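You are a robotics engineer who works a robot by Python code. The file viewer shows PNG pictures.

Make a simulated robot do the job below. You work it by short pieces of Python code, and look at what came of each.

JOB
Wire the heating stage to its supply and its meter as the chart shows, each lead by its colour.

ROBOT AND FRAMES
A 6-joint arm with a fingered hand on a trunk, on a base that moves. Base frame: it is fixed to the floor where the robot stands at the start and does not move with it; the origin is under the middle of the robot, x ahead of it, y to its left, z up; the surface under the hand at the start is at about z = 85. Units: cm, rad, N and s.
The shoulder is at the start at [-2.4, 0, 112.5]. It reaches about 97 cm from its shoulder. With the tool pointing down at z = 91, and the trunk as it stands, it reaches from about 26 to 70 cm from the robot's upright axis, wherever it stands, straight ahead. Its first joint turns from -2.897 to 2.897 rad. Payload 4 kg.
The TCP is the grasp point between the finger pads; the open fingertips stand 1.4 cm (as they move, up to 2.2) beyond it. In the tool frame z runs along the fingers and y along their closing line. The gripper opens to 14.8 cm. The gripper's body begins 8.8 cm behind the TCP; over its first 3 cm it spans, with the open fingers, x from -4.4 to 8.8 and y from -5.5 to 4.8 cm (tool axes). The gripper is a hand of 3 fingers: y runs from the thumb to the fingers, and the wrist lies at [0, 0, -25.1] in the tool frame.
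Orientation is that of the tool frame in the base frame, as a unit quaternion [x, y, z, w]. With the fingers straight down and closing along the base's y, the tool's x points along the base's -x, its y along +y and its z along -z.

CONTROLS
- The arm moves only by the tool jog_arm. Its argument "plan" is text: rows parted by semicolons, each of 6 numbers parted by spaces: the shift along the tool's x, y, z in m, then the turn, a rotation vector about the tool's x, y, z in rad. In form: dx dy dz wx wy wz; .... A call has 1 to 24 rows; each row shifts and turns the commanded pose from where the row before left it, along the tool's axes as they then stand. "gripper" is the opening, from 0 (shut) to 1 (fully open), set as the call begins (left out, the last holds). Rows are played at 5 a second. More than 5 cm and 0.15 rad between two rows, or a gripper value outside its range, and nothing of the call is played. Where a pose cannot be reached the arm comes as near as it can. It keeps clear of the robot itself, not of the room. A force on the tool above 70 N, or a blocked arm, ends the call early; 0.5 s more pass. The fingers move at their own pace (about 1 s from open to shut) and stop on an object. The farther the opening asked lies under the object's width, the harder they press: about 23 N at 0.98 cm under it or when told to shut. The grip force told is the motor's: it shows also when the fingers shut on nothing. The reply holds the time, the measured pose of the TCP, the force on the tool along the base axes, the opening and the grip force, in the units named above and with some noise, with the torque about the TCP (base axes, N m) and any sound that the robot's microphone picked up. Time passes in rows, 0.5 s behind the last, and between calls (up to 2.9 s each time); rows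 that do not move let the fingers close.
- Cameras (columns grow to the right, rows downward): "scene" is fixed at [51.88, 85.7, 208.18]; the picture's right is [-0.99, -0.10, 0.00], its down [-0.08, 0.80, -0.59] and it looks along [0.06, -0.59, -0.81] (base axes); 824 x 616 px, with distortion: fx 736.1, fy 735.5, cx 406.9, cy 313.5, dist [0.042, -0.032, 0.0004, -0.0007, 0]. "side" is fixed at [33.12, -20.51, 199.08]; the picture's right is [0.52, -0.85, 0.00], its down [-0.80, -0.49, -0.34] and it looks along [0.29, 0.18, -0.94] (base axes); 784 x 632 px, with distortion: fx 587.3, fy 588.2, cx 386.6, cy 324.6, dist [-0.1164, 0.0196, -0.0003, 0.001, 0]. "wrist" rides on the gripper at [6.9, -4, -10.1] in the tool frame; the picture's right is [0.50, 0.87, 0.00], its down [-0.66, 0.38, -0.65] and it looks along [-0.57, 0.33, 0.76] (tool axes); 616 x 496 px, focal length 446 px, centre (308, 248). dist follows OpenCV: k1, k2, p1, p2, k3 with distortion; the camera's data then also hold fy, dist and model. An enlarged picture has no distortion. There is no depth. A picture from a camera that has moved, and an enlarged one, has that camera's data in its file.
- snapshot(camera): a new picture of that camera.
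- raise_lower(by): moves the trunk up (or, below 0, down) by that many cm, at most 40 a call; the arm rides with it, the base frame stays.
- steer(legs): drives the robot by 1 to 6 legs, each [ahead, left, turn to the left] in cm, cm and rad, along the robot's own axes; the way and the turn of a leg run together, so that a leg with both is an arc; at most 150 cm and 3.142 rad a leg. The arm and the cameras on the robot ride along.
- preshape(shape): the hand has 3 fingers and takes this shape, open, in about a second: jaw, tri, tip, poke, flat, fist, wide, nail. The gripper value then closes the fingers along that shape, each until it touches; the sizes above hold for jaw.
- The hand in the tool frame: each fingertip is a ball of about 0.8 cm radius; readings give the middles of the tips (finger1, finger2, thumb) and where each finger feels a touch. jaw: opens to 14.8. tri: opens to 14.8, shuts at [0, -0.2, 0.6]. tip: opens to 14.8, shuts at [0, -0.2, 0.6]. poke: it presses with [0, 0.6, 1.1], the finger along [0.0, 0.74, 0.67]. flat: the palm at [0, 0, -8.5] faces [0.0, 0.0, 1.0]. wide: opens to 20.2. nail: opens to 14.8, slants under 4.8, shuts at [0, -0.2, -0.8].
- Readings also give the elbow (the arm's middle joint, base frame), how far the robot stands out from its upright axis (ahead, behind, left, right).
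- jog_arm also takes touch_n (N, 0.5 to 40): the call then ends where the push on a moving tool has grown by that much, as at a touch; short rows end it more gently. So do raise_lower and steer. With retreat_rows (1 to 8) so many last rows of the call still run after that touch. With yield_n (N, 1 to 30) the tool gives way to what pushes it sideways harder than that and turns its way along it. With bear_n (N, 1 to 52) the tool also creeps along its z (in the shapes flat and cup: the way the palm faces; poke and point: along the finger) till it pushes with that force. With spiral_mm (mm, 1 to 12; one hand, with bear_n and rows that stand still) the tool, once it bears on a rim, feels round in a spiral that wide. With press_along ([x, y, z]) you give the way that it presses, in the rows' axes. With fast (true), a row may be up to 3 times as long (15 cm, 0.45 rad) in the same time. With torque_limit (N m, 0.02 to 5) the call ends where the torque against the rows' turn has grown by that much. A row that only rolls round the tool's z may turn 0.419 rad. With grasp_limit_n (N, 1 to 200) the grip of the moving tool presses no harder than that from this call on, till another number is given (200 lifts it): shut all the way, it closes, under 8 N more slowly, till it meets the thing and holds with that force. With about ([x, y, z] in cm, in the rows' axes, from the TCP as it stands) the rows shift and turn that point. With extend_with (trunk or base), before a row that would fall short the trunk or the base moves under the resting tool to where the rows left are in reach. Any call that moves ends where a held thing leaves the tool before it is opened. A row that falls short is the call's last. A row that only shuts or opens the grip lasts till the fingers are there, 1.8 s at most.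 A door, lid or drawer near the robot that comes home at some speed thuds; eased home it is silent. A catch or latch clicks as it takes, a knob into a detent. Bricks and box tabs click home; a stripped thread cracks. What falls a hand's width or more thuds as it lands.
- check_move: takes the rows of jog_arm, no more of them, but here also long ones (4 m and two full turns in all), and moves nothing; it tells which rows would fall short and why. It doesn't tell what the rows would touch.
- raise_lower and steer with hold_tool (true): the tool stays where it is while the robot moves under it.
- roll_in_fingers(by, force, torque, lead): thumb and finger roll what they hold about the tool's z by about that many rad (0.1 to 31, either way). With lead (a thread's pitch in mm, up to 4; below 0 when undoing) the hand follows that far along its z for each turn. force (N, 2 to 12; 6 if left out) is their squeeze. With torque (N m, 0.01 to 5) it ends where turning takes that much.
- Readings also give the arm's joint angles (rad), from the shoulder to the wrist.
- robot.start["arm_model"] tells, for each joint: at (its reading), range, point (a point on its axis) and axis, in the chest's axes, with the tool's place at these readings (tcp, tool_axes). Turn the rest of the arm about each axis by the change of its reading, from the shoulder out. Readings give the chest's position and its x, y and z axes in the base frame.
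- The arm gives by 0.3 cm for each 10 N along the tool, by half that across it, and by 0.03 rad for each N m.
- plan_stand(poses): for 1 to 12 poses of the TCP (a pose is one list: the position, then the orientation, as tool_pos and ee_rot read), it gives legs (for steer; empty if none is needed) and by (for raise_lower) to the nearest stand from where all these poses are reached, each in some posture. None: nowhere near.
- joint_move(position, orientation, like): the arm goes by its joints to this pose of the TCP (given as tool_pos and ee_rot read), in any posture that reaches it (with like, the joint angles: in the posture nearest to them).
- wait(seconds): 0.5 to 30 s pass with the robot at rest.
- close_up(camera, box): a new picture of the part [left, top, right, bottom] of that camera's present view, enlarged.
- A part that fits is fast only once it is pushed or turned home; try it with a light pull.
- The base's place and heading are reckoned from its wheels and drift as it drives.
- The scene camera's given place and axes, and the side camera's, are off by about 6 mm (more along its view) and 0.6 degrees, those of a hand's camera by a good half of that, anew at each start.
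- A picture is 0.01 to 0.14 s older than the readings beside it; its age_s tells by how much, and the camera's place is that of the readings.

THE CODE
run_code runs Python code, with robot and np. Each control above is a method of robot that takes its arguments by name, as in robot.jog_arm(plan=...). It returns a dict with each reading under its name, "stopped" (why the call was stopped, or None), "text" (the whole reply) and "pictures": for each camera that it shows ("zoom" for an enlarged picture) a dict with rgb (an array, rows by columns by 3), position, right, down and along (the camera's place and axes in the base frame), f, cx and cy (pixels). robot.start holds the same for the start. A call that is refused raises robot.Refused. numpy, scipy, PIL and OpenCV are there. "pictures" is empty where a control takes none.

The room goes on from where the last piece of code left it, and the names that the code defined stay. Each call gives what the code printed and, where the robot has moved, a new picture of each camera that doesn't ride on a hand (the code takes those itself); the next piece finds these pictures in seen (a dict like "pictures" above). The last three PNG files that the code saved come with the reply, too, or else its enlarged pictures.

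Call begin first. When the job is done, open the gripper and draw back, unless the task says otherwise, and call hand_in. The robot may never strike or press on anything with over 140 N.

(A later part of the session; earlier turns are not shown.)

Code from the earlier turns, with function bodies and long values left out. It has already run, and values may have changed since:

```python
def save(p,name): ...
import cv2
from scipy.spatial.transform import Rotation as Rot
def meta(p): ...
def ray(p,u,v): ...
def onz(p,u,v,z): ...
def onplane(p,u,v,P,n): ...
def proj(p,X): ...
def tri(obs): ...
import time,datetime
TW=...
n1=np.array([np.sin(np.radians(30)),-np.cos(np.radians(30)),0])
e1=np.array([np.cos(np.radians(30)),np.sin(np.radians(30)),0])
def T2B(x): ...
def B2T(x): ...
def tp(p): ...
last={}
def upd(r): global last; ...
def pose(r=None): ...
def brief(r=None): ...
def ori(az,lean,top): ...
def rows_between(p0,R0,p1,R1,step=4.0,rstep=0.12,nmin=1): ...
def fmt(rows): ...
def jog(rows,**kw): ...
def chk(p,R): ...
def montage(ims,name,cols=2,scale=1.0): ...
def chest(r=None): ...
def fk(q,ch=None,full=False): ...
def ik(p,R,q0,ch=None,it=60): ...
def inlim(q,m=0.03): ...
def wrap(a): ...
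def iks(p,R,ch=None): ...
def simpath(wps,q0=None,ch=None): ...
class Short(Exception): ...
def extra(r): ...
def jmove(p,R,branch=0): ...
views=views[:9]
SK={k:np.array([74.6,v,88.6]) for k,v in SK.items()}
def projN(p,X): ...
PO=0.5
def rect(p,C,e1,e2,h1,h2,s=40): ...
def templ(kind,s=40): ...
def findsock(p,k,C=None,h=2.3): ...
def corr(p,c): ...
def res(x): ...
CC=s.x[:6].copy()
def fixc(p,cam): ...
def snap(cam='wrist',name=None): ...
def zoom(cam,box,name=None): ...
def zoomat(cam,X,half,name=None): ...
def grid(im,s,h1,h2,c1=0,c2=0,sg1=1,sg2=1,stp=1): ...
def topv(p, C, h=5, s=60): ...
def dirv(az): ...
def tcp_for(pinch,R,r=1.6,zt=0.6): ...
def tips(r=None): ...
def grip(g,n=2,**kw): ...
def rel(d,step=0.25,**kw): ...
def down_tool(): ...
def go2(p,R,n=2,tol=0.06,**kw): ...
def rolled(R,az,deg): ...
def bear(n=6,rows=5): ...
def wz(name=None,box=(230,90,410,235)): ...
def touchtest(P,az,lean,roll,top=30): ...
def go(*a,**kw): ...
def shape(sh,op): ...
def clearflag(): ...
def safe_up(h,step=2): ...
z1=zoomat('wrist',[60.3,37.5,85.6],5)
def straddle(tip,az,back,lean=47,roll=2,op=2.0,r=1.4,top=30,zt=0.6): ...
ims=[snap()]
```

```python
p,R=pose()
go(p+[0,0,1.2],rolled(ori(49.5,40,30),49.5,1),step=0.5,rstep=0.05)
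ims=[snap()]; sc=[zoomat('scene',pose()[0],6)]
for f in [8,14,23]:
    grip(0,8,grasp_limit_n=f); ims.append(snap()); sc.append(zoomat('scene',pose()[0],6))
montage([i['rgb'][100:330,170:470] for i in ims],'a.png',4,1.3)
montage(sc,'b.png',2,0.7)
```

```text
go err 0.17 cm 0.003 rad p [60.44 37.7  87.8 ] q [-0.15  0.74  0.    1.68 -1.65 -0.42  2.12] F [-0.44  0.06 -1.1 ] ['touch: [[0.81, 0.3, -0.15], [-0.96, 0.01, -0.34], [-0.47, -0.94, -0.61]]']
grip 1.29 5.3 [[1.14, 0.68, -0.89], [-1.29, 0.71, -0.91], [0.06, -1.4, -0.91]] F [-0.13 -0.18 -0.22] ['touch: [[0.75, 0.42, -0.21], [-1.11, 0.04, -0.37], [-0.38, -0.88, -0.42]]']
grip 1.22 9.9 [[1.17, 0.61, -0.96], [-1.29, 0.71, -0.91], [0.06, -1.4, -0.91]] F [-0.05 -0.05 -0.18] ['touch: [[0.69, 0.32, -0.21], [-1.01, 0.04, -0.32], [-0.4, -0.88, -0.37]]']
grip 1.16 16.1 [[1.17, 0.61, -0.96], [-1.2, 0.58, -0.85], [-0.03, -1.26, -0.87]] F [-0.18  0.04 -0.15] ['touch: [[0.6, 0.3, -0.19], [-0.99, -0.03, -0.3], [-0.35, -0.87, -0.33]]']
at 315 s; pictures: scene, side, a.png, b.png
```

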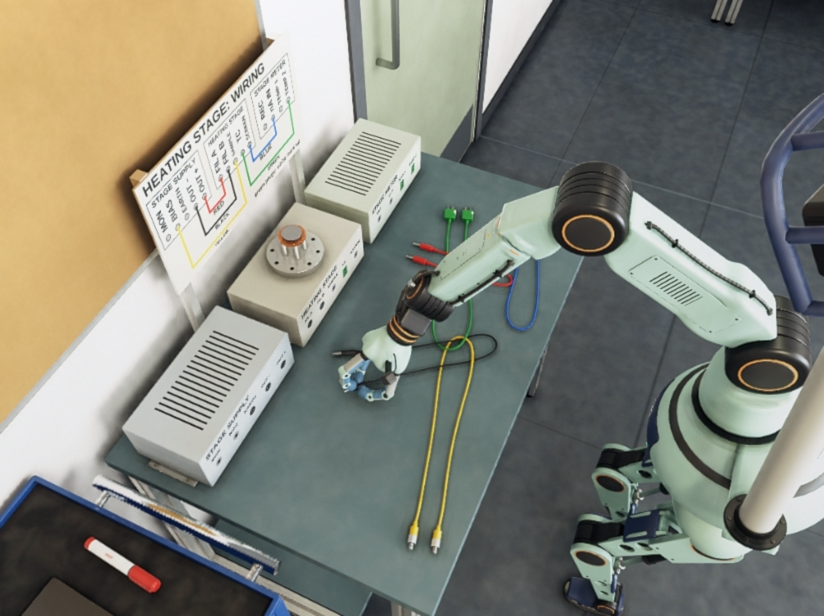

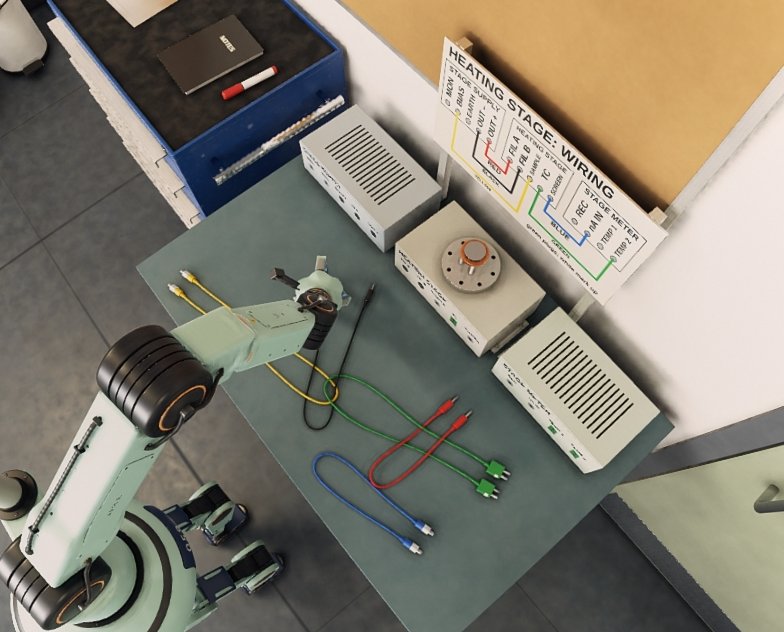

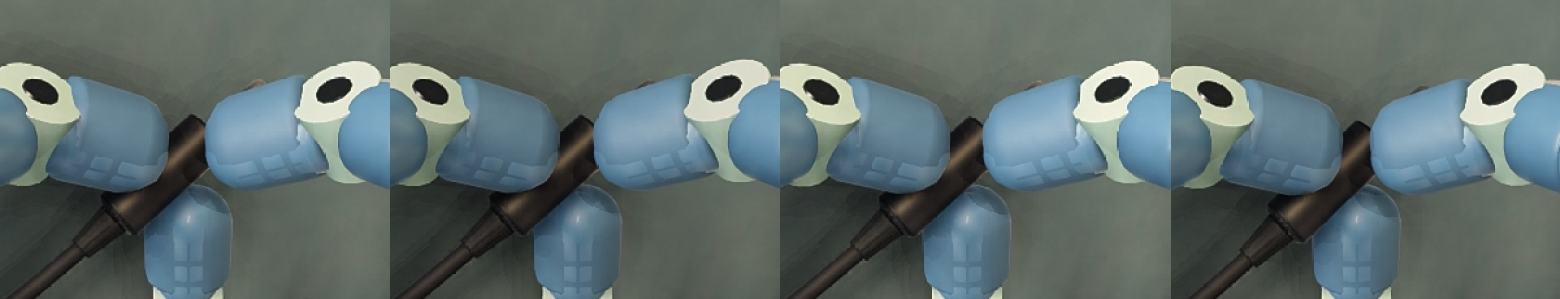

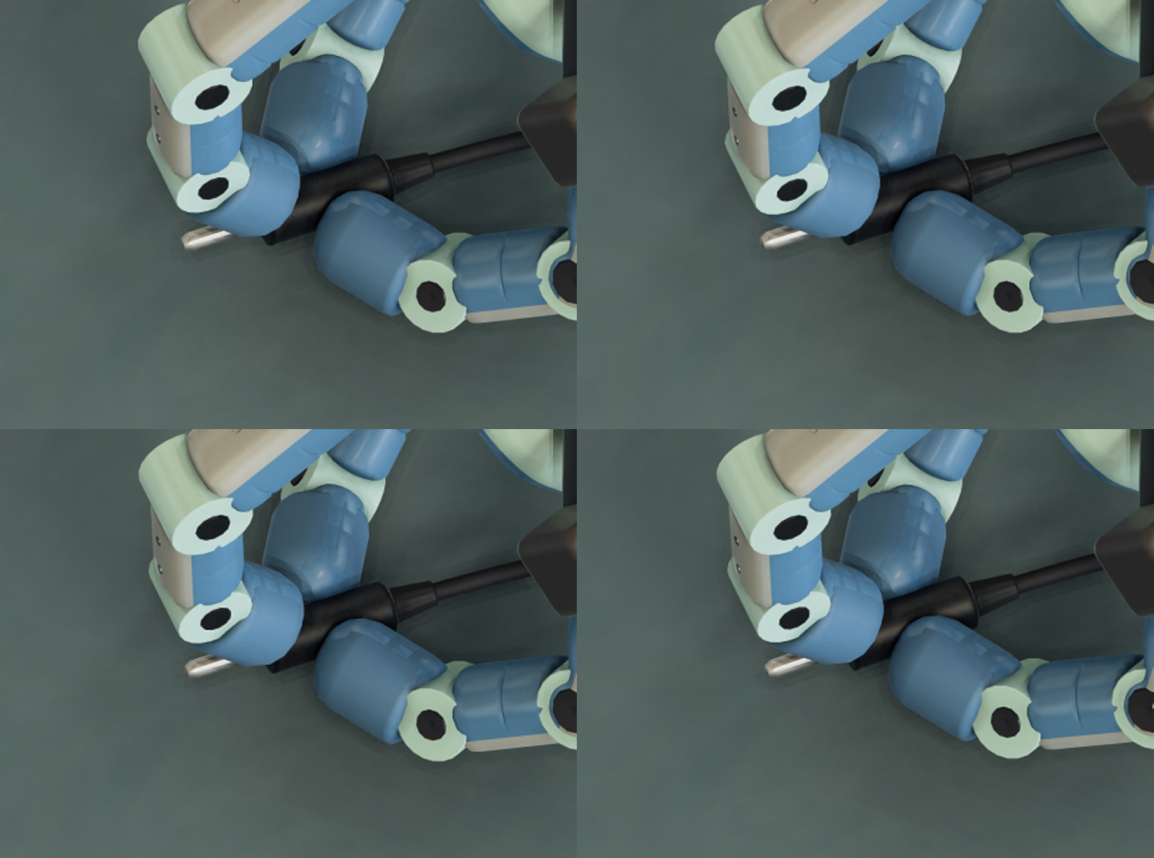

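```python
grip(0,2,grasp_limit_n=8)
R1=ori(20,55,30); R2=rolled(ori(0,28,30),0,1)
p1=np.array([63,41,91.]); p2=tcp_for([66.3,44.6,87.2],R2,1.4,-0.8)
ok,qs=simpath([(p1,R1),(p2+[0,0,1],ori(0,50,30)),(p2,R2)]); print(ok,qs[-1],np.abs(np.diff(qs,axis=0)).max(0))
assert ok
go(p1,R1,step=2,rstep=0.08); go(p2+[0,0,1],ori(0,50,30),step=2,rstep=0.08); go(p2,R2,step=2,rstep=0.05)
r=rel([0,0,-2],step=0.15,touch_n=2); print(tips()-[0,0,85])
grip(2.6/14.8,3)
safe_up(4)
w=snap('wrist','a.png')
```

```text
grip 1.17 6.4 [[1.08, 0.58, -0.81], [-1.2, 0.67, -0.84], [-0.03, -1.26, -0.87]] F [-0.25  0.14 -0.33] ['touch: [[0.61, 0.41, -0.19], [-1.01, 0.09, -0.48], [-0.43, -0.94, -0.5]]']
True [-0.44  0.94  0.    1.17  2.63 -0.5  -1.26] [0.02 0.02 0.   0.04 0.15 0.04 0.15]
go err 0.30 cm 0.008 rad p [63.06 40.74 91.15] q [-0.35  0.71  0.    1.84  0.06 -0.51  0.96] F [-0.09 -0.35 -0.4 ] ['touch: [[0.72, 0.37, -0.13], [-0.92, 0.1, -0.52], [-0.41, -0.95, -0.63]]']
go err 0.30 cm 0.005 rad p [67.22 44.87 87.72] q [-0.5   0.9   0.    1.48  1.19 -0.45  0.18] F [-0.54 -1.55 -1.9 ] ['touch: [[0.57, 0.41, -0.21], [-0.87, 0.01, -0.51], [-0.45, -0.9, -0.61]]']
go err 0.16 cm 0.004 rad p [67.31 44.45 86.87] q [-0.44  0.94  0.    1.18  2.64 -0.5  -1.27] F [-0.28 -0.73  0.  ] ['touch: [[0.75, 0.23, -0.19], [-0.91, 0.08, -0.51], [-0.37, -0.84, -0.55]]']
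STOP stopped in row 11: the force on the tool changed by as much as was asked; the commanded pose now lies on the row's line, as far along as the tool got
go err 0.71 cm 0.002 rad p [67.22 44.53 85.57] q [-0.44  0.96  0.    1.17  2.62 -0.48 -1.26] F [ 0.   -0.32  0.5 ] ['touch: [[0.66, 0.3, -0.24], [-1.07, 0.15, -0.37], [-0.36, -0.87, -0.61]]', "stopped in row 11: the force on the tool changed by as much as was asked; the commanded pose now lies on the row's line, as far along as the tool got"]
[[67.92 44.54  1.86]
 [66.22 43.27  1.07]
 [66.23 45.59  1.05]]
grip 2.54 0.1 [[1.8, 0.95, -0.89], [-1.82, 1.08, -0.9], [0.01, -2.1, -0.85]] F [-0.06  0.17  0.37] ['touch: [-, [-2.24, 0.76, -0.17], [-0.55, -2.34, -0.12]]']
at 326 s; pictures: scene, side, a.png
```

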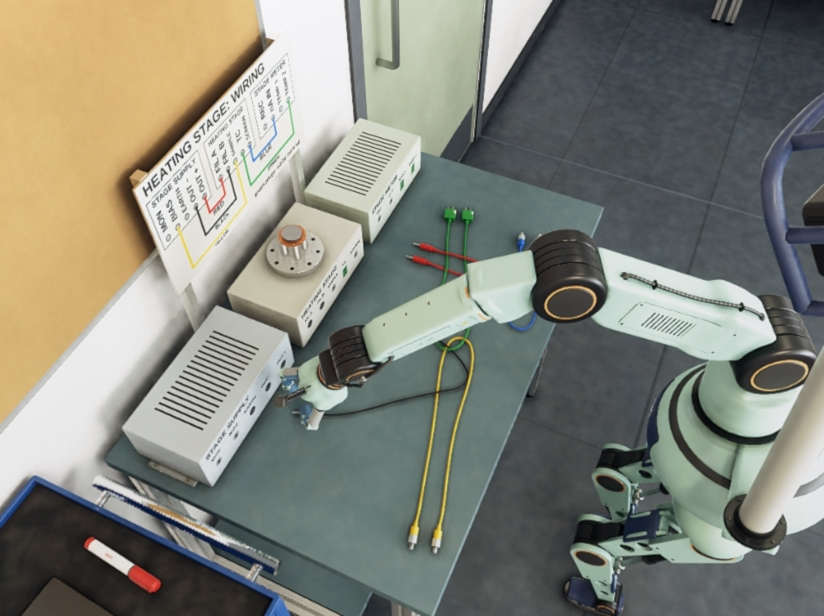

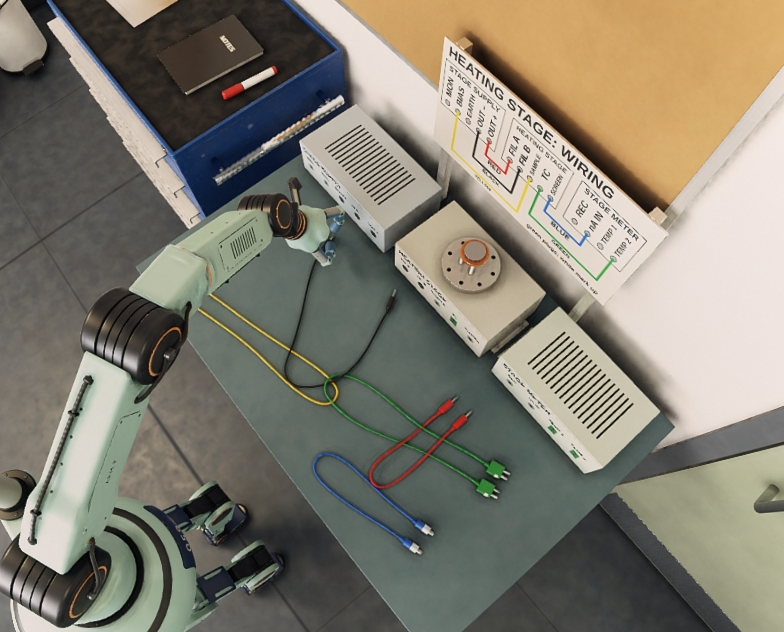

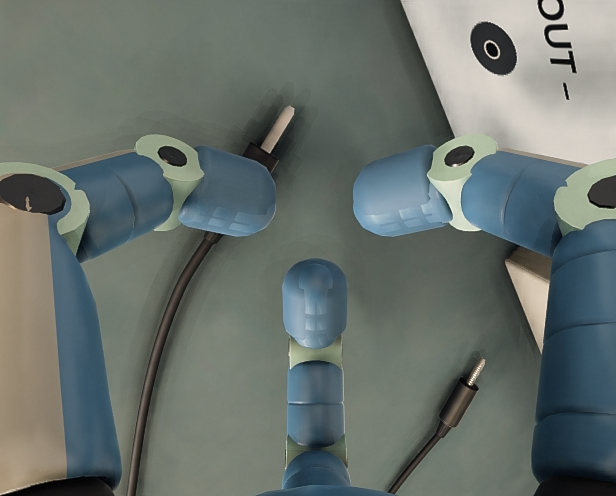

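```python
go([62,42,97],ori(10,50,30))
shape('tip',9)
from scipy.ndimage import map_coordinates, gaussian_filter
from scipy.optimize import minimize
def feat(p):
    im=cv2.GaussianBlur(p['rgb'].astype(np.float32),(0,0),1.0)
    R_,G_,B_=im[...,0],im[...,1],im[...,2]
    q=(R_-G_)/(G_+15)
    tb=(q<-0.03)&(np.abs(G_-B_)<0.15*G_)&(G_<140)&(G_>35)
    q0=np.median(q[tb]) if tb.sum()>500 else -0.1
    return np.clip((q-q0-0.025)/0.06,0,1)
C0=np.array([68,45,85.6])
zz=[zoomat('wrist',C0,4),zoomat('scene',C0,10),zoomat('side',C0,10)]
montage([z['rgb'] for z in zz]+[np.repeat((feat(z)*255).astype(np.uint8)[...,None],3,2) for z in zz],'a.png',3,0.65)
save({'rgb':topv(zz[0],C0,4,90)},'b.png')
```

```text
go err 0.13 cm 0.004 rad p [62.06 42.11 97.  ] q [-0.45  0.58  0.    1.8   0.84 -0.34  0.37] F [ 0.66  0.22 -0.3 ] []
grip 8.99 0.1 [[4.57, 2.54, 0.62], [-4.6, 2.71, 0.53], [0.03, -5.27, 0.47]] F [0.06 0.03 0.09] []
at 331 s; pictures: scene, side, a.png, b.png
```

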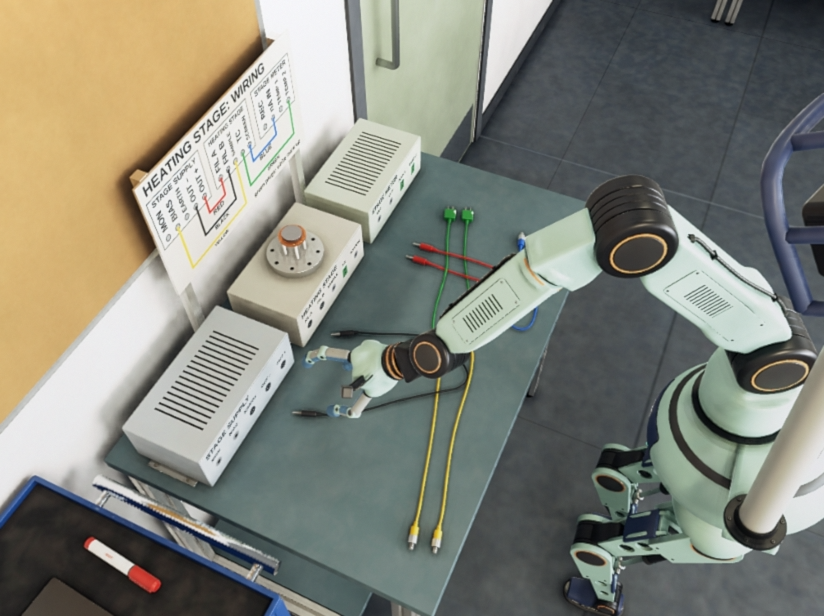

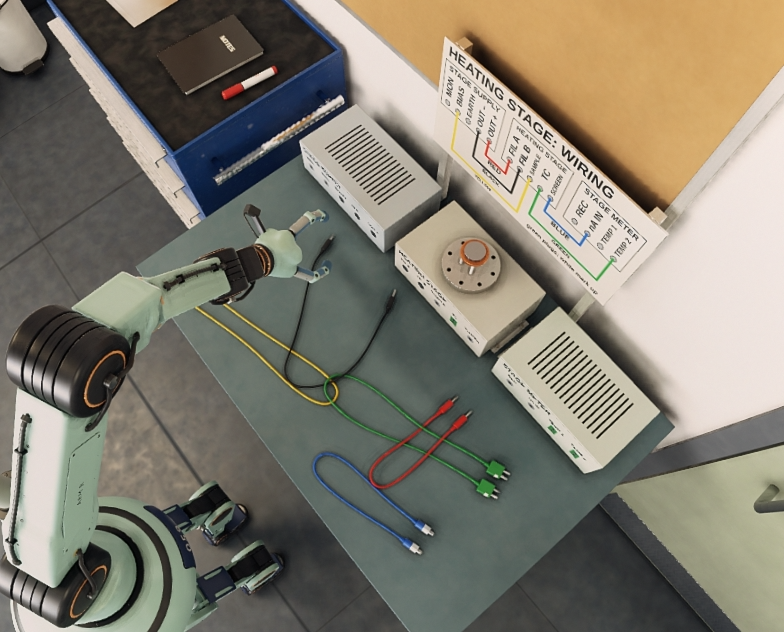

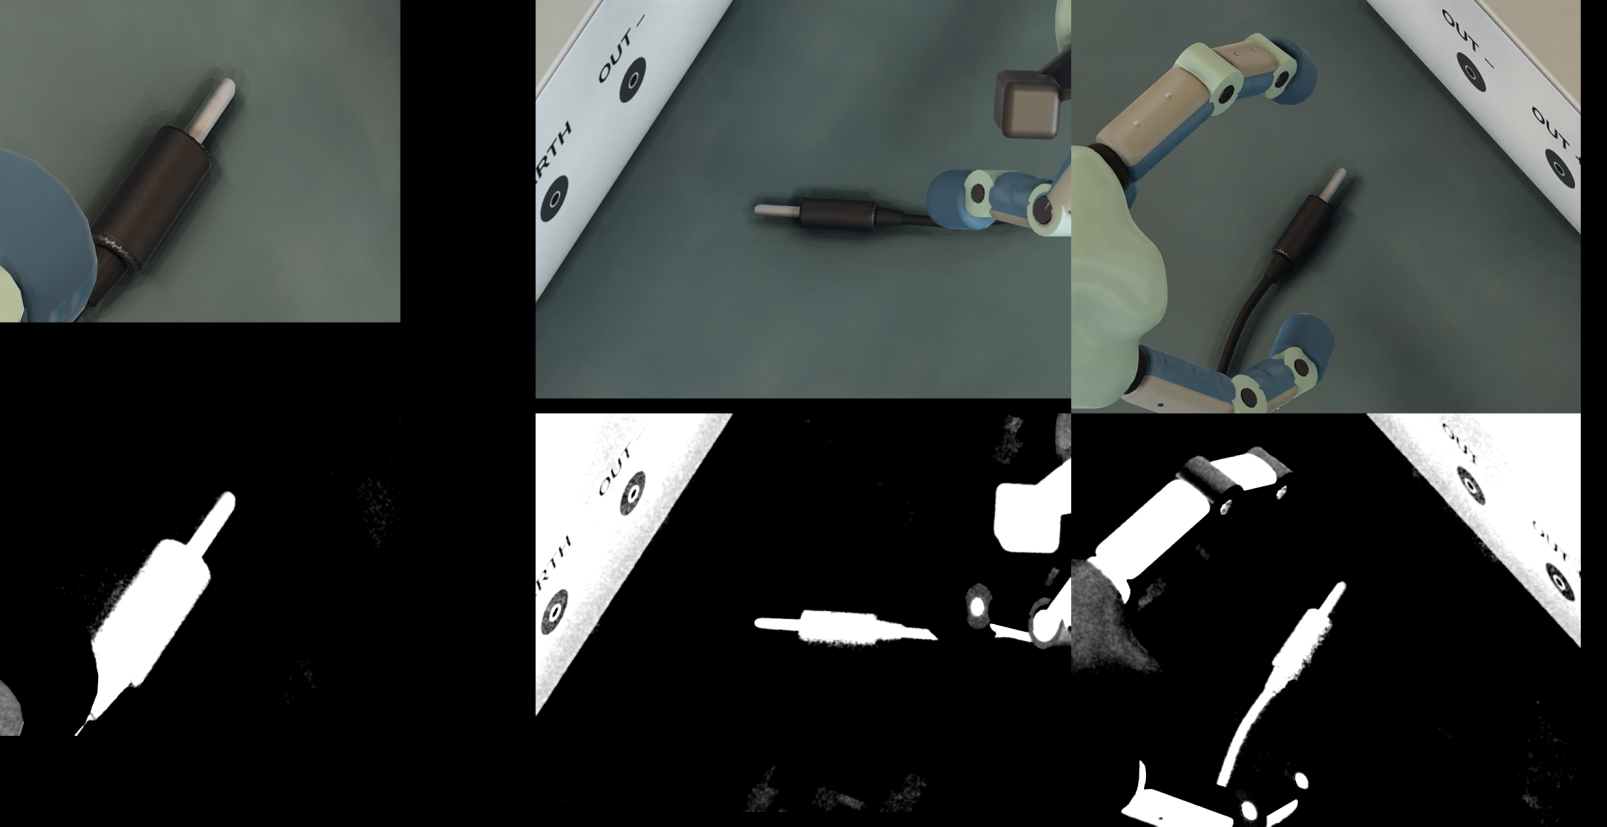

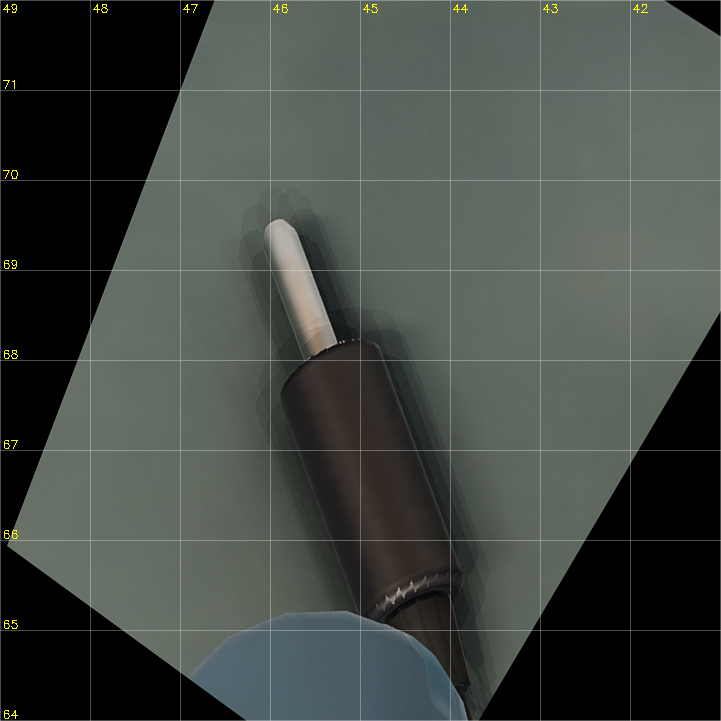

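```python
def unit(v): v=np.array(v,float); return v/np.linalg.norm(v)
PROF={'ban':dict(cap=0.2,st=[(s,0.2) for s in np.linspace(0.3,1.3,8)],body=[(s,0.6) for s in np.linspace(2.1,4.2,8)])}
def samples(tip,a,campos,prof,dl,body):
    v=unit(tip-campos); n=unit(np.cross(a,v)); f=np.cross(v,n)
    st=np.array(prof['st']+(prof['body'] if body else []))
    I=[];O=[]
    for sg in(1,-1):
        c=tip-st[:,:1]*a
        I.append(c+sg*n*(st[:,1:]-dl));O.append(c+sg*n*(st[:,1:]+dl))
    c=tip-prof['cap']*a; th=np.radians([-50,-30,-10,10,30,50]); d=np.cos(th)[:,None]*f+np.sin(th)[:,None]*n
    I.append(c+d*(prof['cap']-dl));O.append(c+d*(prof['cap']+dl))
    return np.vstack(I),np.vstack(O)
def samp(F,p,X):
    uv=projN(p,X)-PO; return map_coordinates(F,[uv[...,1],uv[...,0]],order=1,mode='constant',cval=0)
def fit2d(p,tip,a,prof,body=False,rng=0.9,arng=24,F=None):
    F=feat(p) if F is None else F
    sc=p['f']/np.linalg.norm(tip-p['position'])
    F1=cv2.GaussianBlur(F,(0,0),0.06*sc);F2=cv2.GaussianBlur(F,(0,0),0.035*sc)
    v=unit(tip-p['position']); n=unit(np.cross(a,v)); f=np.cross(v,n)
    g=np.arange(-rng,rng+.01,0.07); D=(g[:,None,None]*n+g[None,:,None]*f).reshape(-1,3); best=(-9,)
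    for th in np.radians(np.arange(-arng,arng+.1,3 if body else 6)):
        a2=Rot.from_rotvec(v*th).apply(a); I,O=samples(tip,a2,p['position'],prof,0.11,body)
        S=samp(F1,p,I[None]+D[:,None]).mean(1)-samp(F1,p,O[None]+D[:,None]).mean(1); k=S.argmax()
        if S[k]>best[0]: best=(S[k],D[k]@n,D[k]@f,th)
    def cost(x):
        I,O=samples(tip+x[0]*n+x[1]*f,Rot.from_rotvec(v*x[2]).apply(a),p['position'],prof,0.05,body)
        return -(samp(F2,p,I).mean()-samp(F2,p,O).mean())
    x0=np.array(best[1:]); s=minimize(cost,x0,method='Nelder-Mead',options=dict(initial_simplex=np.vstack([x0,x0+np.eye(3)*0.05]),xatol=2e-3,fatol=1e-4))
    x=s.x; t2=tip+x[0]*n+x[1]*f; a2=Rot.from_rotvec(v*x[2]).apply(a)
    return dict(score=best[0],tip=t2,a=a2,o=p['position'],d=unit(t2-p['position']),n=unit(np.cross(a2,t2-p['position'])),p=p)
def fit3d(zs,tip,a,prof,body=False,minsc=0.55,sp=0.6,sa=0.25,**kw):
    tip=np.array(tip,float);a=unit(a)
    fs=[fit2d(z,tip,a,prof,body,**kw) for z in zs]; good=[f for f in fs if f['score']>minsc]
    A=np.eye(3)/sp**2;b=A@tip; N=(np.eye(3)-np.outer(a,a))/sa**2
    for f in good:
        w=1/(0.03 if f['p'].get('cam')=='wrist' else 0.05)**2
        M=(np.eye(3)-np.outer(f['d'],f['d']))*w;A+=M;b+=M@f['o']; N+=np.outer(f['n'],f['n'])/(0.012 if f['p'].get('cam')=='wrist' else 0.025)**2
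    T=np.linalg.solve(A,b); a2=np.linalg.eigh(N)[1][:,0]; a2*=np.sign(a2@a)
    print('fit',[(f['p'].get('cam'),round(f['score'],2),round(float(np.linalg.norm(np.cross(T-f['o'],f['d']))),2),round(float(np.degrees(f['n']@a2)),1)) for f in fs],'tip',T,'az %.1f el %.1f'%(np.degrees(np.arctan2(a2[1],a2[0])),np.degrees(np.arcsin(a2[2]))))
    return T,a2,len(good),fs
def overlay(zs,T,a,prof,name,body=True,half=2.8):
    ims=[]
    for p in zs:
        im=p['rgb'].astype(np.uint8).copy(); I,O=samples(T,a,p['position'],prof,0,body)
        for uv in projN(p,I): cv2.circle(im,(int(uv[0]),int(uv[1])),1,(255,255,0),-1)
        c=projN(p,T-1.2*a); sc=p['f']/np.linalg.norm(T-p['position']); k=240/(half*sc)
        ims.append(cv2.warpAffine(im,np.array([[k,0,240-k*c[0]],[0,k,240-k*c[1]]]),(480,480),flags=cv2.INTER_CUBIC))
    if name: montage(ims,name,3)
    return ims
t0=time.time()
T,a,n,fs=fit3d(zz,[69.3,45.6,85.8],dirv(10),PROF['ban']); print(time.time()-t0)
T,a,n,fs=fit3d(zz,T,a,PROF['ban'],body=True)
overlay(zz,T,a,PROF['ban'],'a.png');
```

```text
fit [('wrist', np.float32(0.89), 0.04, -0.1), ('scene', np.float32(0.88), 0.1, 0.3), ('side', np.float32(0.88), 0.03, 0.0)] tip [69.55 45.97 85.53] az 20.3 el -0.9
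0.33749890327453613
fit [('wrist', np.float32(0.87), 0.05, 0.1), ('scene', np.float32(0.85), 0.1, -0.3), ('side', np.float32(0.81), 0.04, -0.1)] tip [69.55 45.97 85.53] az 20.1 el 0.9
at 331 s; pictures: a.png
```

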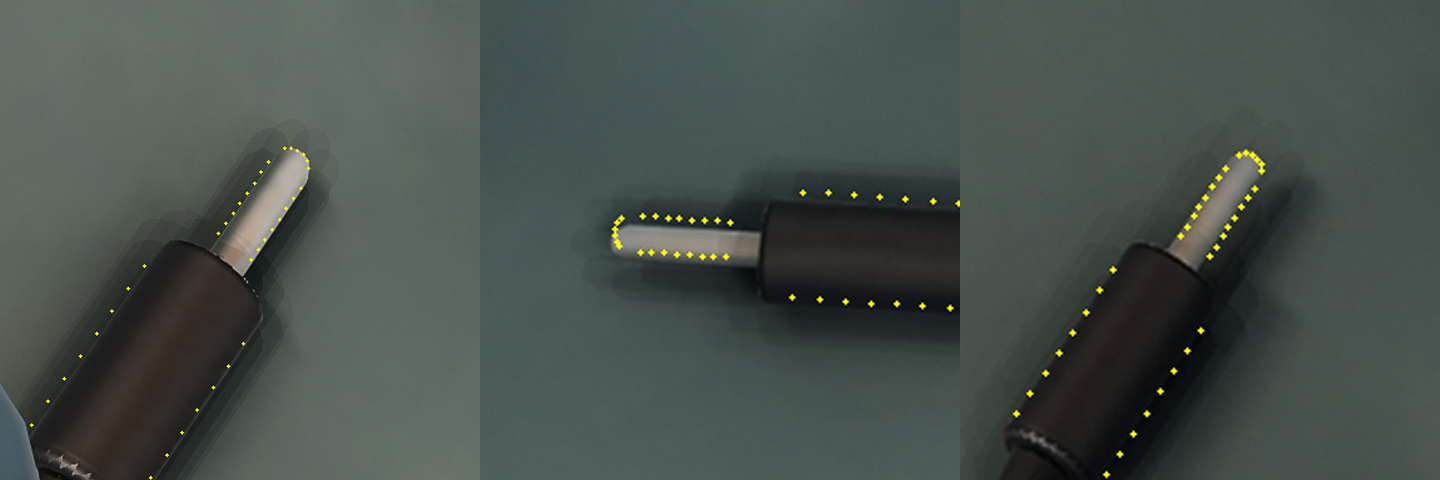

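```python
AXIN=unit([1,-0.0125,0])
def rot_between(a,b):
    c=np.cross(a,b); s=np.linalg.norm(c)
    return np.eye(3) if s<1e-9 else Rot.from_rotvec(c/s*np.arctan2(s,a@b)).as_matrix()
def path(wps,**kw):
    # wps: list of (p,R,step,rstep); one call
    p0,R0=pose(); rows=[]
    for p,R,st,rs in wps:
        rows+=rows_between(p0,R0,np.array(p,float),R,st,rs); p0,R0=np.array(p,float),R
    assert len(rows)<=24,len(rows)
    r=jog(rows,**kw)
    if 'out of reach' in r['text']: raise Short(r['text'])
    if r['stopped'] and 'touch_n' not in kw: raise Short(r['stopped'])
    return r
HELD={}
def held_now():
    p,R=pose(); return p+R@HELD['tip'],R@HELD['a']
def set_held(T,a):
    p,R=pose(); HELD['tip']=R.T@(T-p); HELD['a']=R.T@a
def pose_for(T,a,Rref=None):
    R=pose()[1] if Rref is None else Rref
    R2=rot_between(R@HELD['a'],a)@R
    return np.array(T)-R2@HELD['tip'],R2
def look3(T): return [zoomat('wrist',T,3.2),zoomat('scene',T,10),zoomat('side',T,10)]
def st(tag=''):
    T,a=held_now(); print(tag,'t',last['t'],'tip',T,'op',last['opening'],last['finger_force'],'F',B2T(last.get('mean force',last['force'])),last.get('touch'),last['stopped'])
def pinch(op1=1.55,f=3):
    r=jog([np.zeros(6)]*4,gripper=op1/14.8)
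    if r['stopped']: jog([np.zeros(6)]*3)
    bear(7,6); grip(0,3,grasp_limit_n=f)
def carry_in(k,prof,Rins,depth=1.6,tn=3.5,standoff=3.5):
    global ZS,FS
    S=SK[k]; p,R=pose()
    p1,R1=pose_for(S-standoff*AXIN,AXIN,Rins)
    path([(p+[0,0,1.6],R,0.8,1),(p1,R1,3.0,0.14)]); st('lifted')
    T,a=held_now(); ZS=look3(T); T2,a2,n,FS=fit3d(ZS,T,a,prof)
    IM=overlay(ZS,T2,a2,prof,None)
    if n<2: montage(IM,'a.png',3); raise Short('pin not seen')
    set_held(T2,a2)
    p2,R2=pose_for(S-0.5*AXIN,AXIN); path([(p2,R2,1.2,0.1)]); st('front')
    T,a=held_now(); Z2=look3(T); IM+=overlay(Z2,T,a,prof,None)
    p2,R2=pose_for(S-0.3*AXIN,AXIN)
    r=path([(p2,R2,0.3,0.1),(p2+(0.3+depth)*AXIN,R2,0.3,0.1)],touch_n=tn); st('pushed')
    T,a=held_now(); print('tip-socket',T-S); Z3=look3(T); IM+=overlay(Z3,T,a,prof,None)
    montage(IM,'a.png',3)
pin,R=straddle([69.55,45.97],20.1,3.75,lean=50,roll=2)
pinch()
set_held(np.array([69.55,45.97,85.6]),dirv(20.1))
carry_in('OUT-',PROF['ban'],rolled(ori(-0.7,50,30),0,2))
```

```text
grip 1.83 0.2 [[1.49, 0.84, 0.65], [-1.64, 0.95, 0.55], [-0.04, -1.75, 0.65]] F [ 0.02 -0.12 -0.03] []
go2 err [-0.13  0.02 -0.1 ] ang 0.008 F [-0.13 -1.52  0.5 ] []
STOP stopped in row 7: the force on the tool changed by as much as was asked; the commanded pose now lies on the row's line, as far along as the tool got
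[[67.59 45.1   3.04]
 [66.46 43.24  0.94]
 [65.4  46.15  0.9 ]] ['touch: [-, [-2.32, 0.81, 1.09], [-0.48, -1.97, 1.48]]']
bear [65.84 44.77 86.83] [[1.03, 0.73, 0.48], [-1.08, 0.84, 0.48], [0.03, -1.34, 0.5]] [87.48 86.08 86.06] [-0.78  0.41  5.17] 0.3 ['touch: [-, [-0.95, 0.04, 0.6], [-0.54, -1.32, 1.26]]']
grip 1.39 3.0 [[0.78, 0.48, 0.36], [-1.02, 0.73, 0.48], [-0.03, -1.28, 0.56]] F [-1.69  0.34  6.76] ['touch: [-, [-0.92, 0.11, 0.67], [-0.4, -1.12, 1.22]]']
lifted t 343.8 tip [71.75 44.61 88.14] op 1.17 2.6 F [ 0.03 -1.04 -0.7 ] [None, [-0.77, -0.08, 0.6], [-0.4, -1.01, 0.67]] None
fit [('wrist', np.float32(0.88), 0.02, -0.1), ('scene', np.float32(0.89), 0.06, 0.5), ('side', np.float32(0.87), 0.01, -0.1)] tip [71.78 45.13 88.1 ] az 3.0 el -0.7
front t 344.8 tip [74.67 44.46 88.95] op 1.17 3.1 F [ 0.16 -1.42  0.2 ] [None, [-0.94, -0.03, 0.62], [-0.43, -0.96, 0.72]] None
pushed t 346.2 tip [75.41 44.67 88.71] op 0.0 0.8 F [-0.79 -0.48 -0.4 ] None stopped in row 5: the held thing left the tool; the commanded pose is now the measured one
tip-socket [ 0.29  0.1  -0.07]
at 346 s; pictures: scene, side, a.png
```

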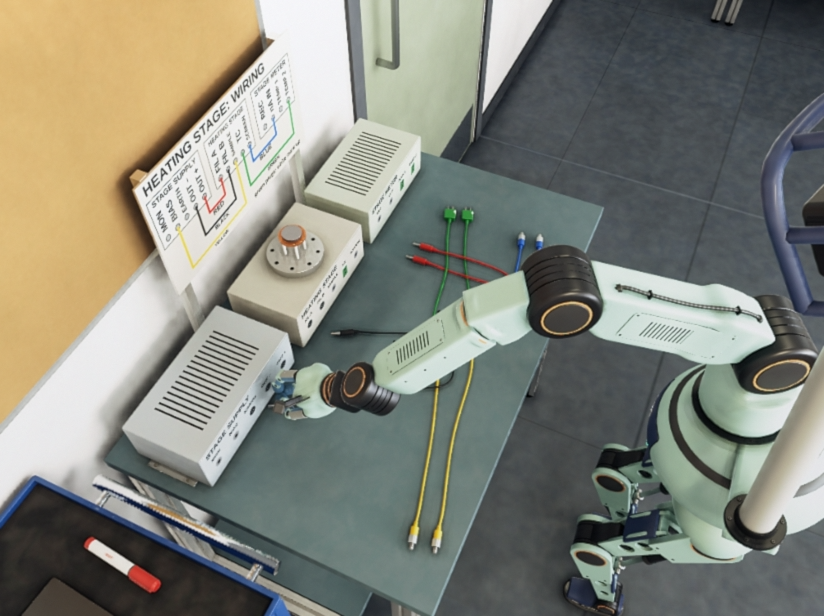

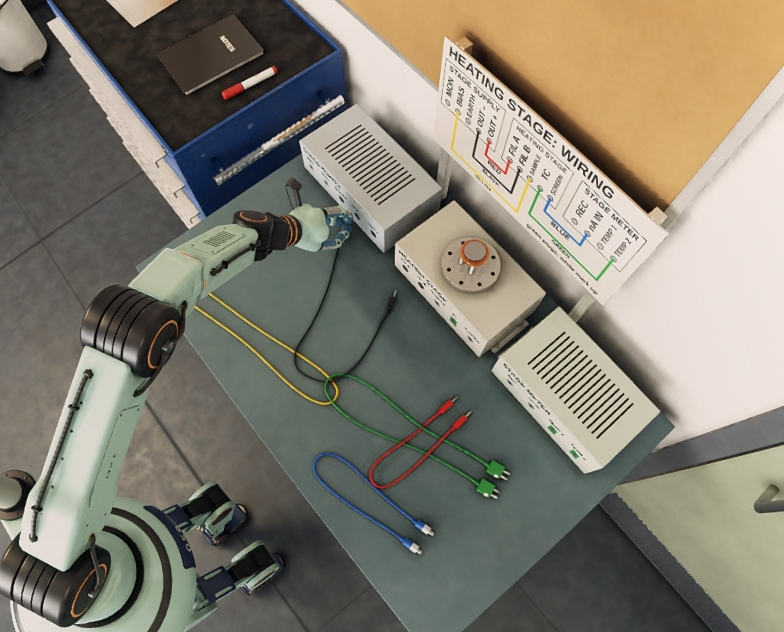

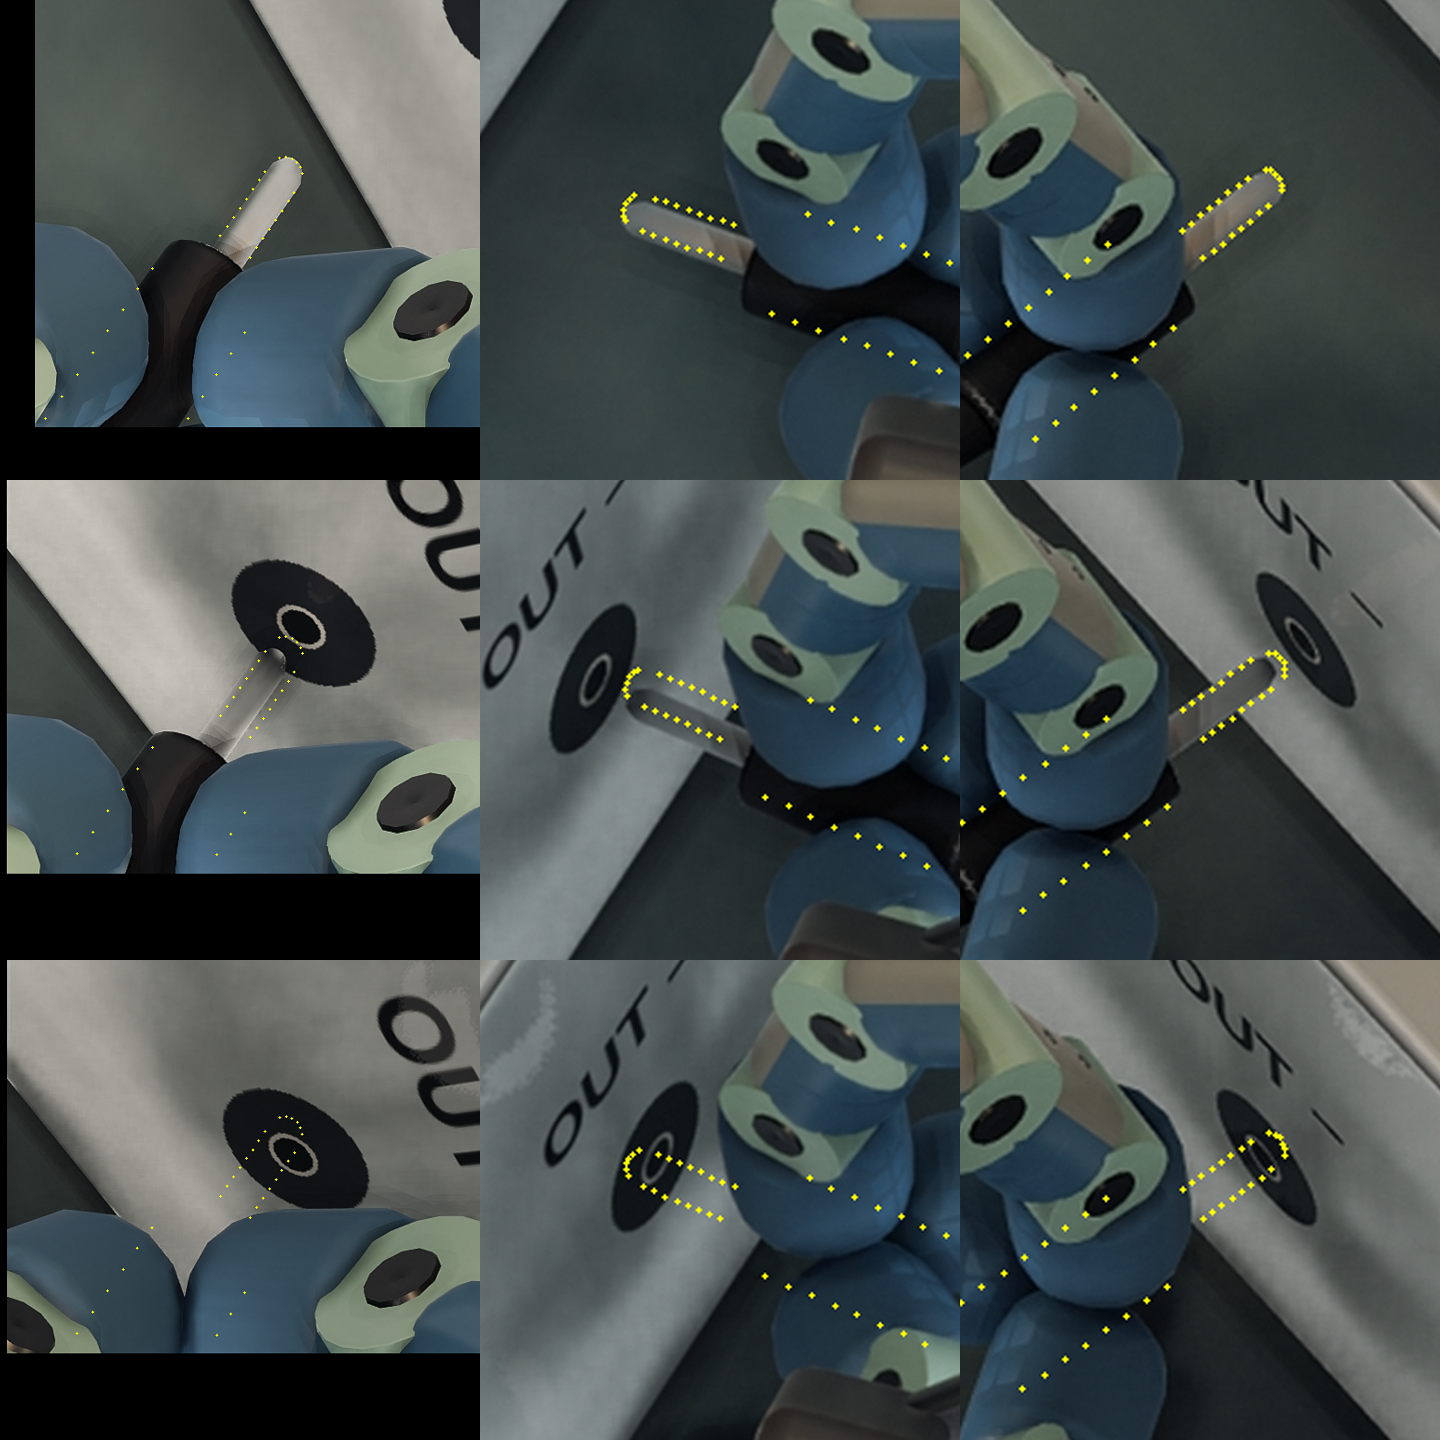

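```python
rel([-6,0,4],step=2)
grip(9/14.8,4,grasp_limit_n=200)
go([63,43,97],ori(10,50,30))
C0=np.array([71,45,85.6])
zz=[zoomat('wrist',C0,5),zoomat('scene',C0,10),zoomat('side',C0,10)]
montage([topv(z,C0,4.5,55) for z in zz],'a.png',3)
```

```text
go err 0.15 cm 0.000 rad p [65.32 44.61 93.89] q [-0.53  0.76  0.    1.56  1.38 -0.5   0.08] F [ 0.85 -0.66 -0.1 ] []
grip 9.04 0.1 [[4.58, 2.58, 0.53], [-4.63, 2.57, 0.6], [0.03, -5.32, 0.46]] F [-0.08  0.14 -0.17] []
go err 0.30 cm 0.002 rad p [63.23 42.95 97.18] q [-0.45  0.6   0.    1.75  0.91 -0.32  0.3 ] F [-0.32  0.63 -0.3 ] []
at 350 s; pictures: scene, side, a.png
```

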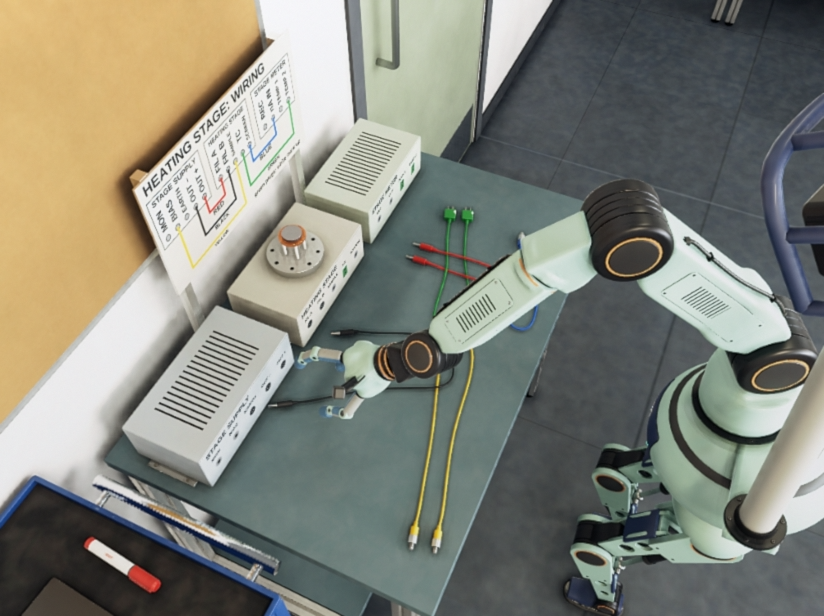

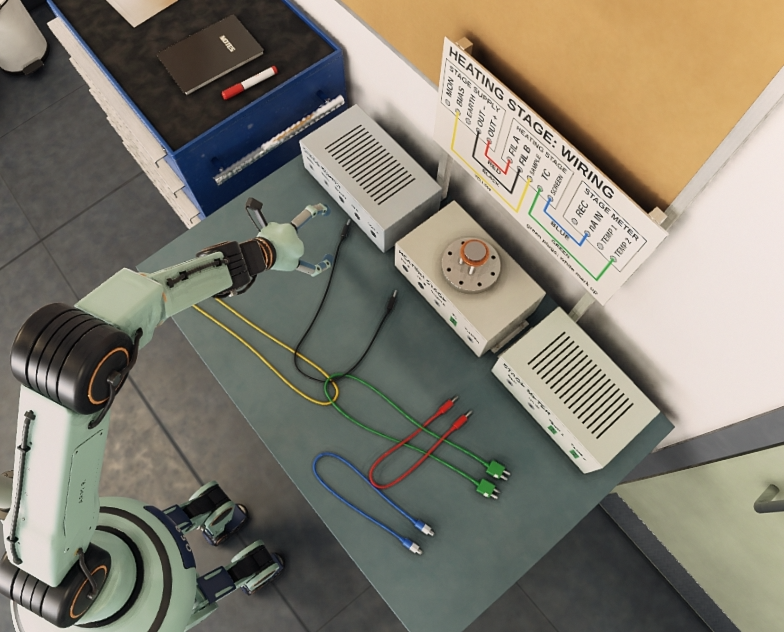

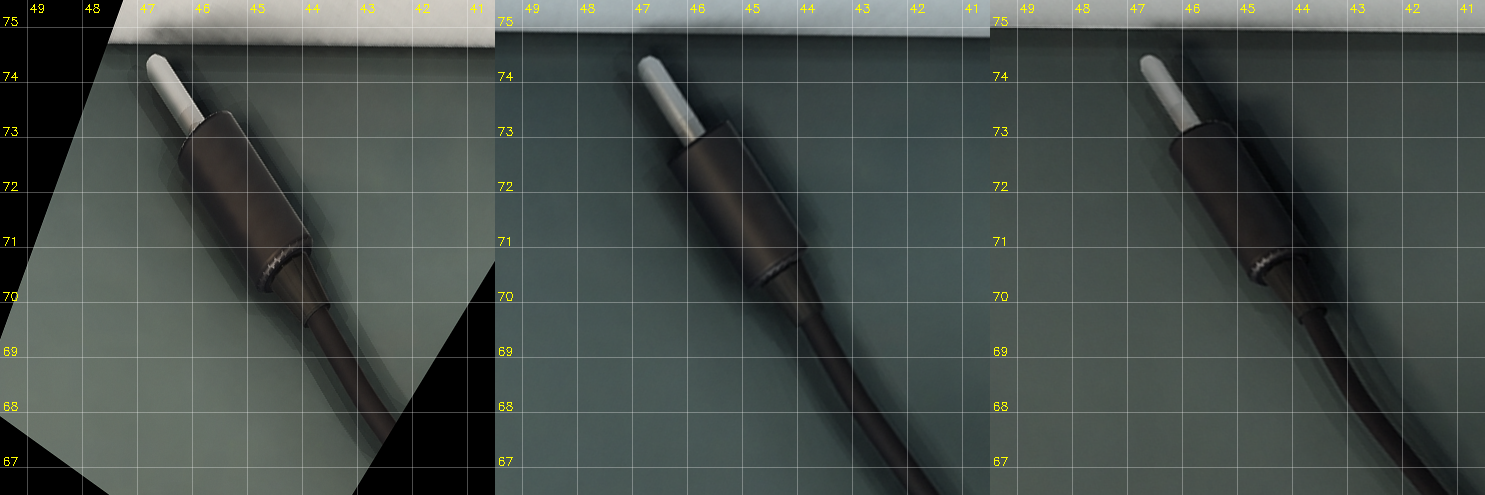

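```python
def onpanel(p,u,v): return onplane(p,u,v,SK['FILA'],AXIN)
V=[corr(p,CC) for p in views]
print('stage',onpanel(V[3],788-616,752-496),onpanel(V[3],1206-616,754-496),onpanel(V[3],803-616,629-496))
print('supply',onpanel(V[6],134,750-496),onpanel(V[6],579,755-496))
print('meter',onpanel(V[0],145,275),onpanel(V[0],569,275))
TWc=corr(TW,CC)
for nm,px in [('tip r1.9 dist',(429,154)),('mid',(541,206)),('shut dist',(377,179)),('mid',(472,227)),('nail r1.5 dist',(436,166)),('mid',(586,196)),('nail r2.1 dist',(459,156))]:
    X=onplane(TWc,*px,n1*0.85,n1); print(nm,'r %.2f z %.2f'%(X@e1,X[2]))
for nm,px in [('tip r1.9 dist',(221,176)),('mid',(88,203)),('nail r1.6 dist',(195,167)),('nail mid',(51,195))]:
    X=onplane(TWc,*px,[0.95,0,0],np.array([1.,0,0])); print('thumb',nm,'r %.2f z %.2f'%(-X[1],X[2]))
```

```text
stage [74.61  5.13 94.81] [74.94 31.86 94.82] [74.61  5.01 85.15]
supply [74.99 35.71 94.76] [75.35 64.4  94.88]
meter [ 74.23 -25.19  94.9 ] [74.56  1.4  94.83]
tip r1.9 dist r 3.67 z -0.82
mid r 5.07 z -3.94
shut dist r 2.30 z -0.84
mid r 3.88 z -3.77
nail r1.5 dist r 3.71 z -1.41
mid r 5.73 z -4.12
nail r2.1 dist r 4.24 z -1.43
thumb tip r1.9 dist r 3.06 z -1.40
thumb mid r 5.15 z -3.95
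thumb nail r1.6 dist r 3.67 z -1.51
thumb nail mid r 5.70 z -4.10
at 350 s; pictures: none, as the robot has not moved
```

```python
BOXES=[(-25.3,1.5),(5.0,31.95),(35.6,64.5)]
def panel_u(v): return 74.55+0.0125*(v-8)
def hand_spheres(sh,rs):
    out=[]
    if np.isscalar(rs): rs=[rs]*3
    for nm,ang,r in zip(['f1','f2','th'],[30,150,-90],rs):
        e=np.array([np.cos(np.radians(ang)),np.sin(np.radians(ang)),0]); zv=np.array([0,0,1.])
        ch=[(r,.58,.8),(r+1.75,-.83,.85),(r+3.25,-3.85,.95),(3.6,-8.8,1.)] if sh!='nail' else [(r,-.82,.78),(r+2.17,-1.42,.85),(r+4.2,-4.1,.95),(3.6,-8.8,1.)]
        for j,(A,B) in enumerate(zip(ch[:-1],ch[1:])):
            for t in np.linspace(0,1,5):
                c=np.array(A)*(1-t)+np.array(B)*t; out.append((nm+str(j),e*c[0]+zv*c[1],c[2]))
    out.append(('cam',np.array([7.2,-4.2,-10.8]),2.0))
    for z,rr in [(-11,4.8),(-14,4.5),(-18,4),(-25,5.5)]: out.append(('body',np.array([0,0,z]),rr))
    return out
def boxdist(X):
    d=[]
    for v0,v1 in BOXES:
        q=np.array([panel_u(X[1])-X[0],max(v0-X[1],X[1]-v1),X[2]-94.85])
        d.append(np.linalg.norm(np.maximum(q,0))+min(q.max(),0))
    return min(d)
def clear(p,R,sh,rs,show=True):
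    hs=hand_spheres(sh,rs)
    b=min((boxdist(p+R@c)-rr,nm) for nm,c,rr in hs); t=min(((p+R@c)[2]-rr-85,nm) for nm,c,rr in hs)
    if show: print('clear box %.2f %s table %.2f %s'%(b+t))
    return b[0],t[0]
T,a,n,fs=fit3d(zz,[74.48,46.75,85.6],dirv(31.5),PROF['ban'],body=True,rng=0.3)
for az in [31.5]:
  for lean in [38,42,45]:
    R=rolled(ori(az,lean,30),az,2); pin=np.array([74.48,46.75,86.25])-3.9*dirv(az)
    clear(tcp_for(pin,R,1.4,-0.82),R,'nail',1.8)
for lean in [42,50,55]:
    R=ori(-0.7,lean,30); pin=SK['OUT-']+[0,0,0.3]-3.9*AXIN
    clear(tcp_for(pin,R,1.4,-0.82),R,'nail',[0.8,1.4,1.4])
```

```text
fit [('wrist', np.float32(0.81), 0.02, 0.1), ('scene', np.float32(0.8), 0.05, -0.2), ('side', np.float32(0.7), 0.04, -0.0)] tip [74.5  46.73 85.53] az 32.8 el 0.4
clear box 0.02 f11 table -0.04 f20
clear box 0.34 f10 table -0.13 f20
clear box 0.50 f10 table -0.20 f20
clear box 0.61 f10 table 2.95 f20
clear box 1.04 f10 table 2.78 f20
clear box 1.32 f10 table 2.68 f20
at 350 s; pictures: none, as the robot has not moved
```

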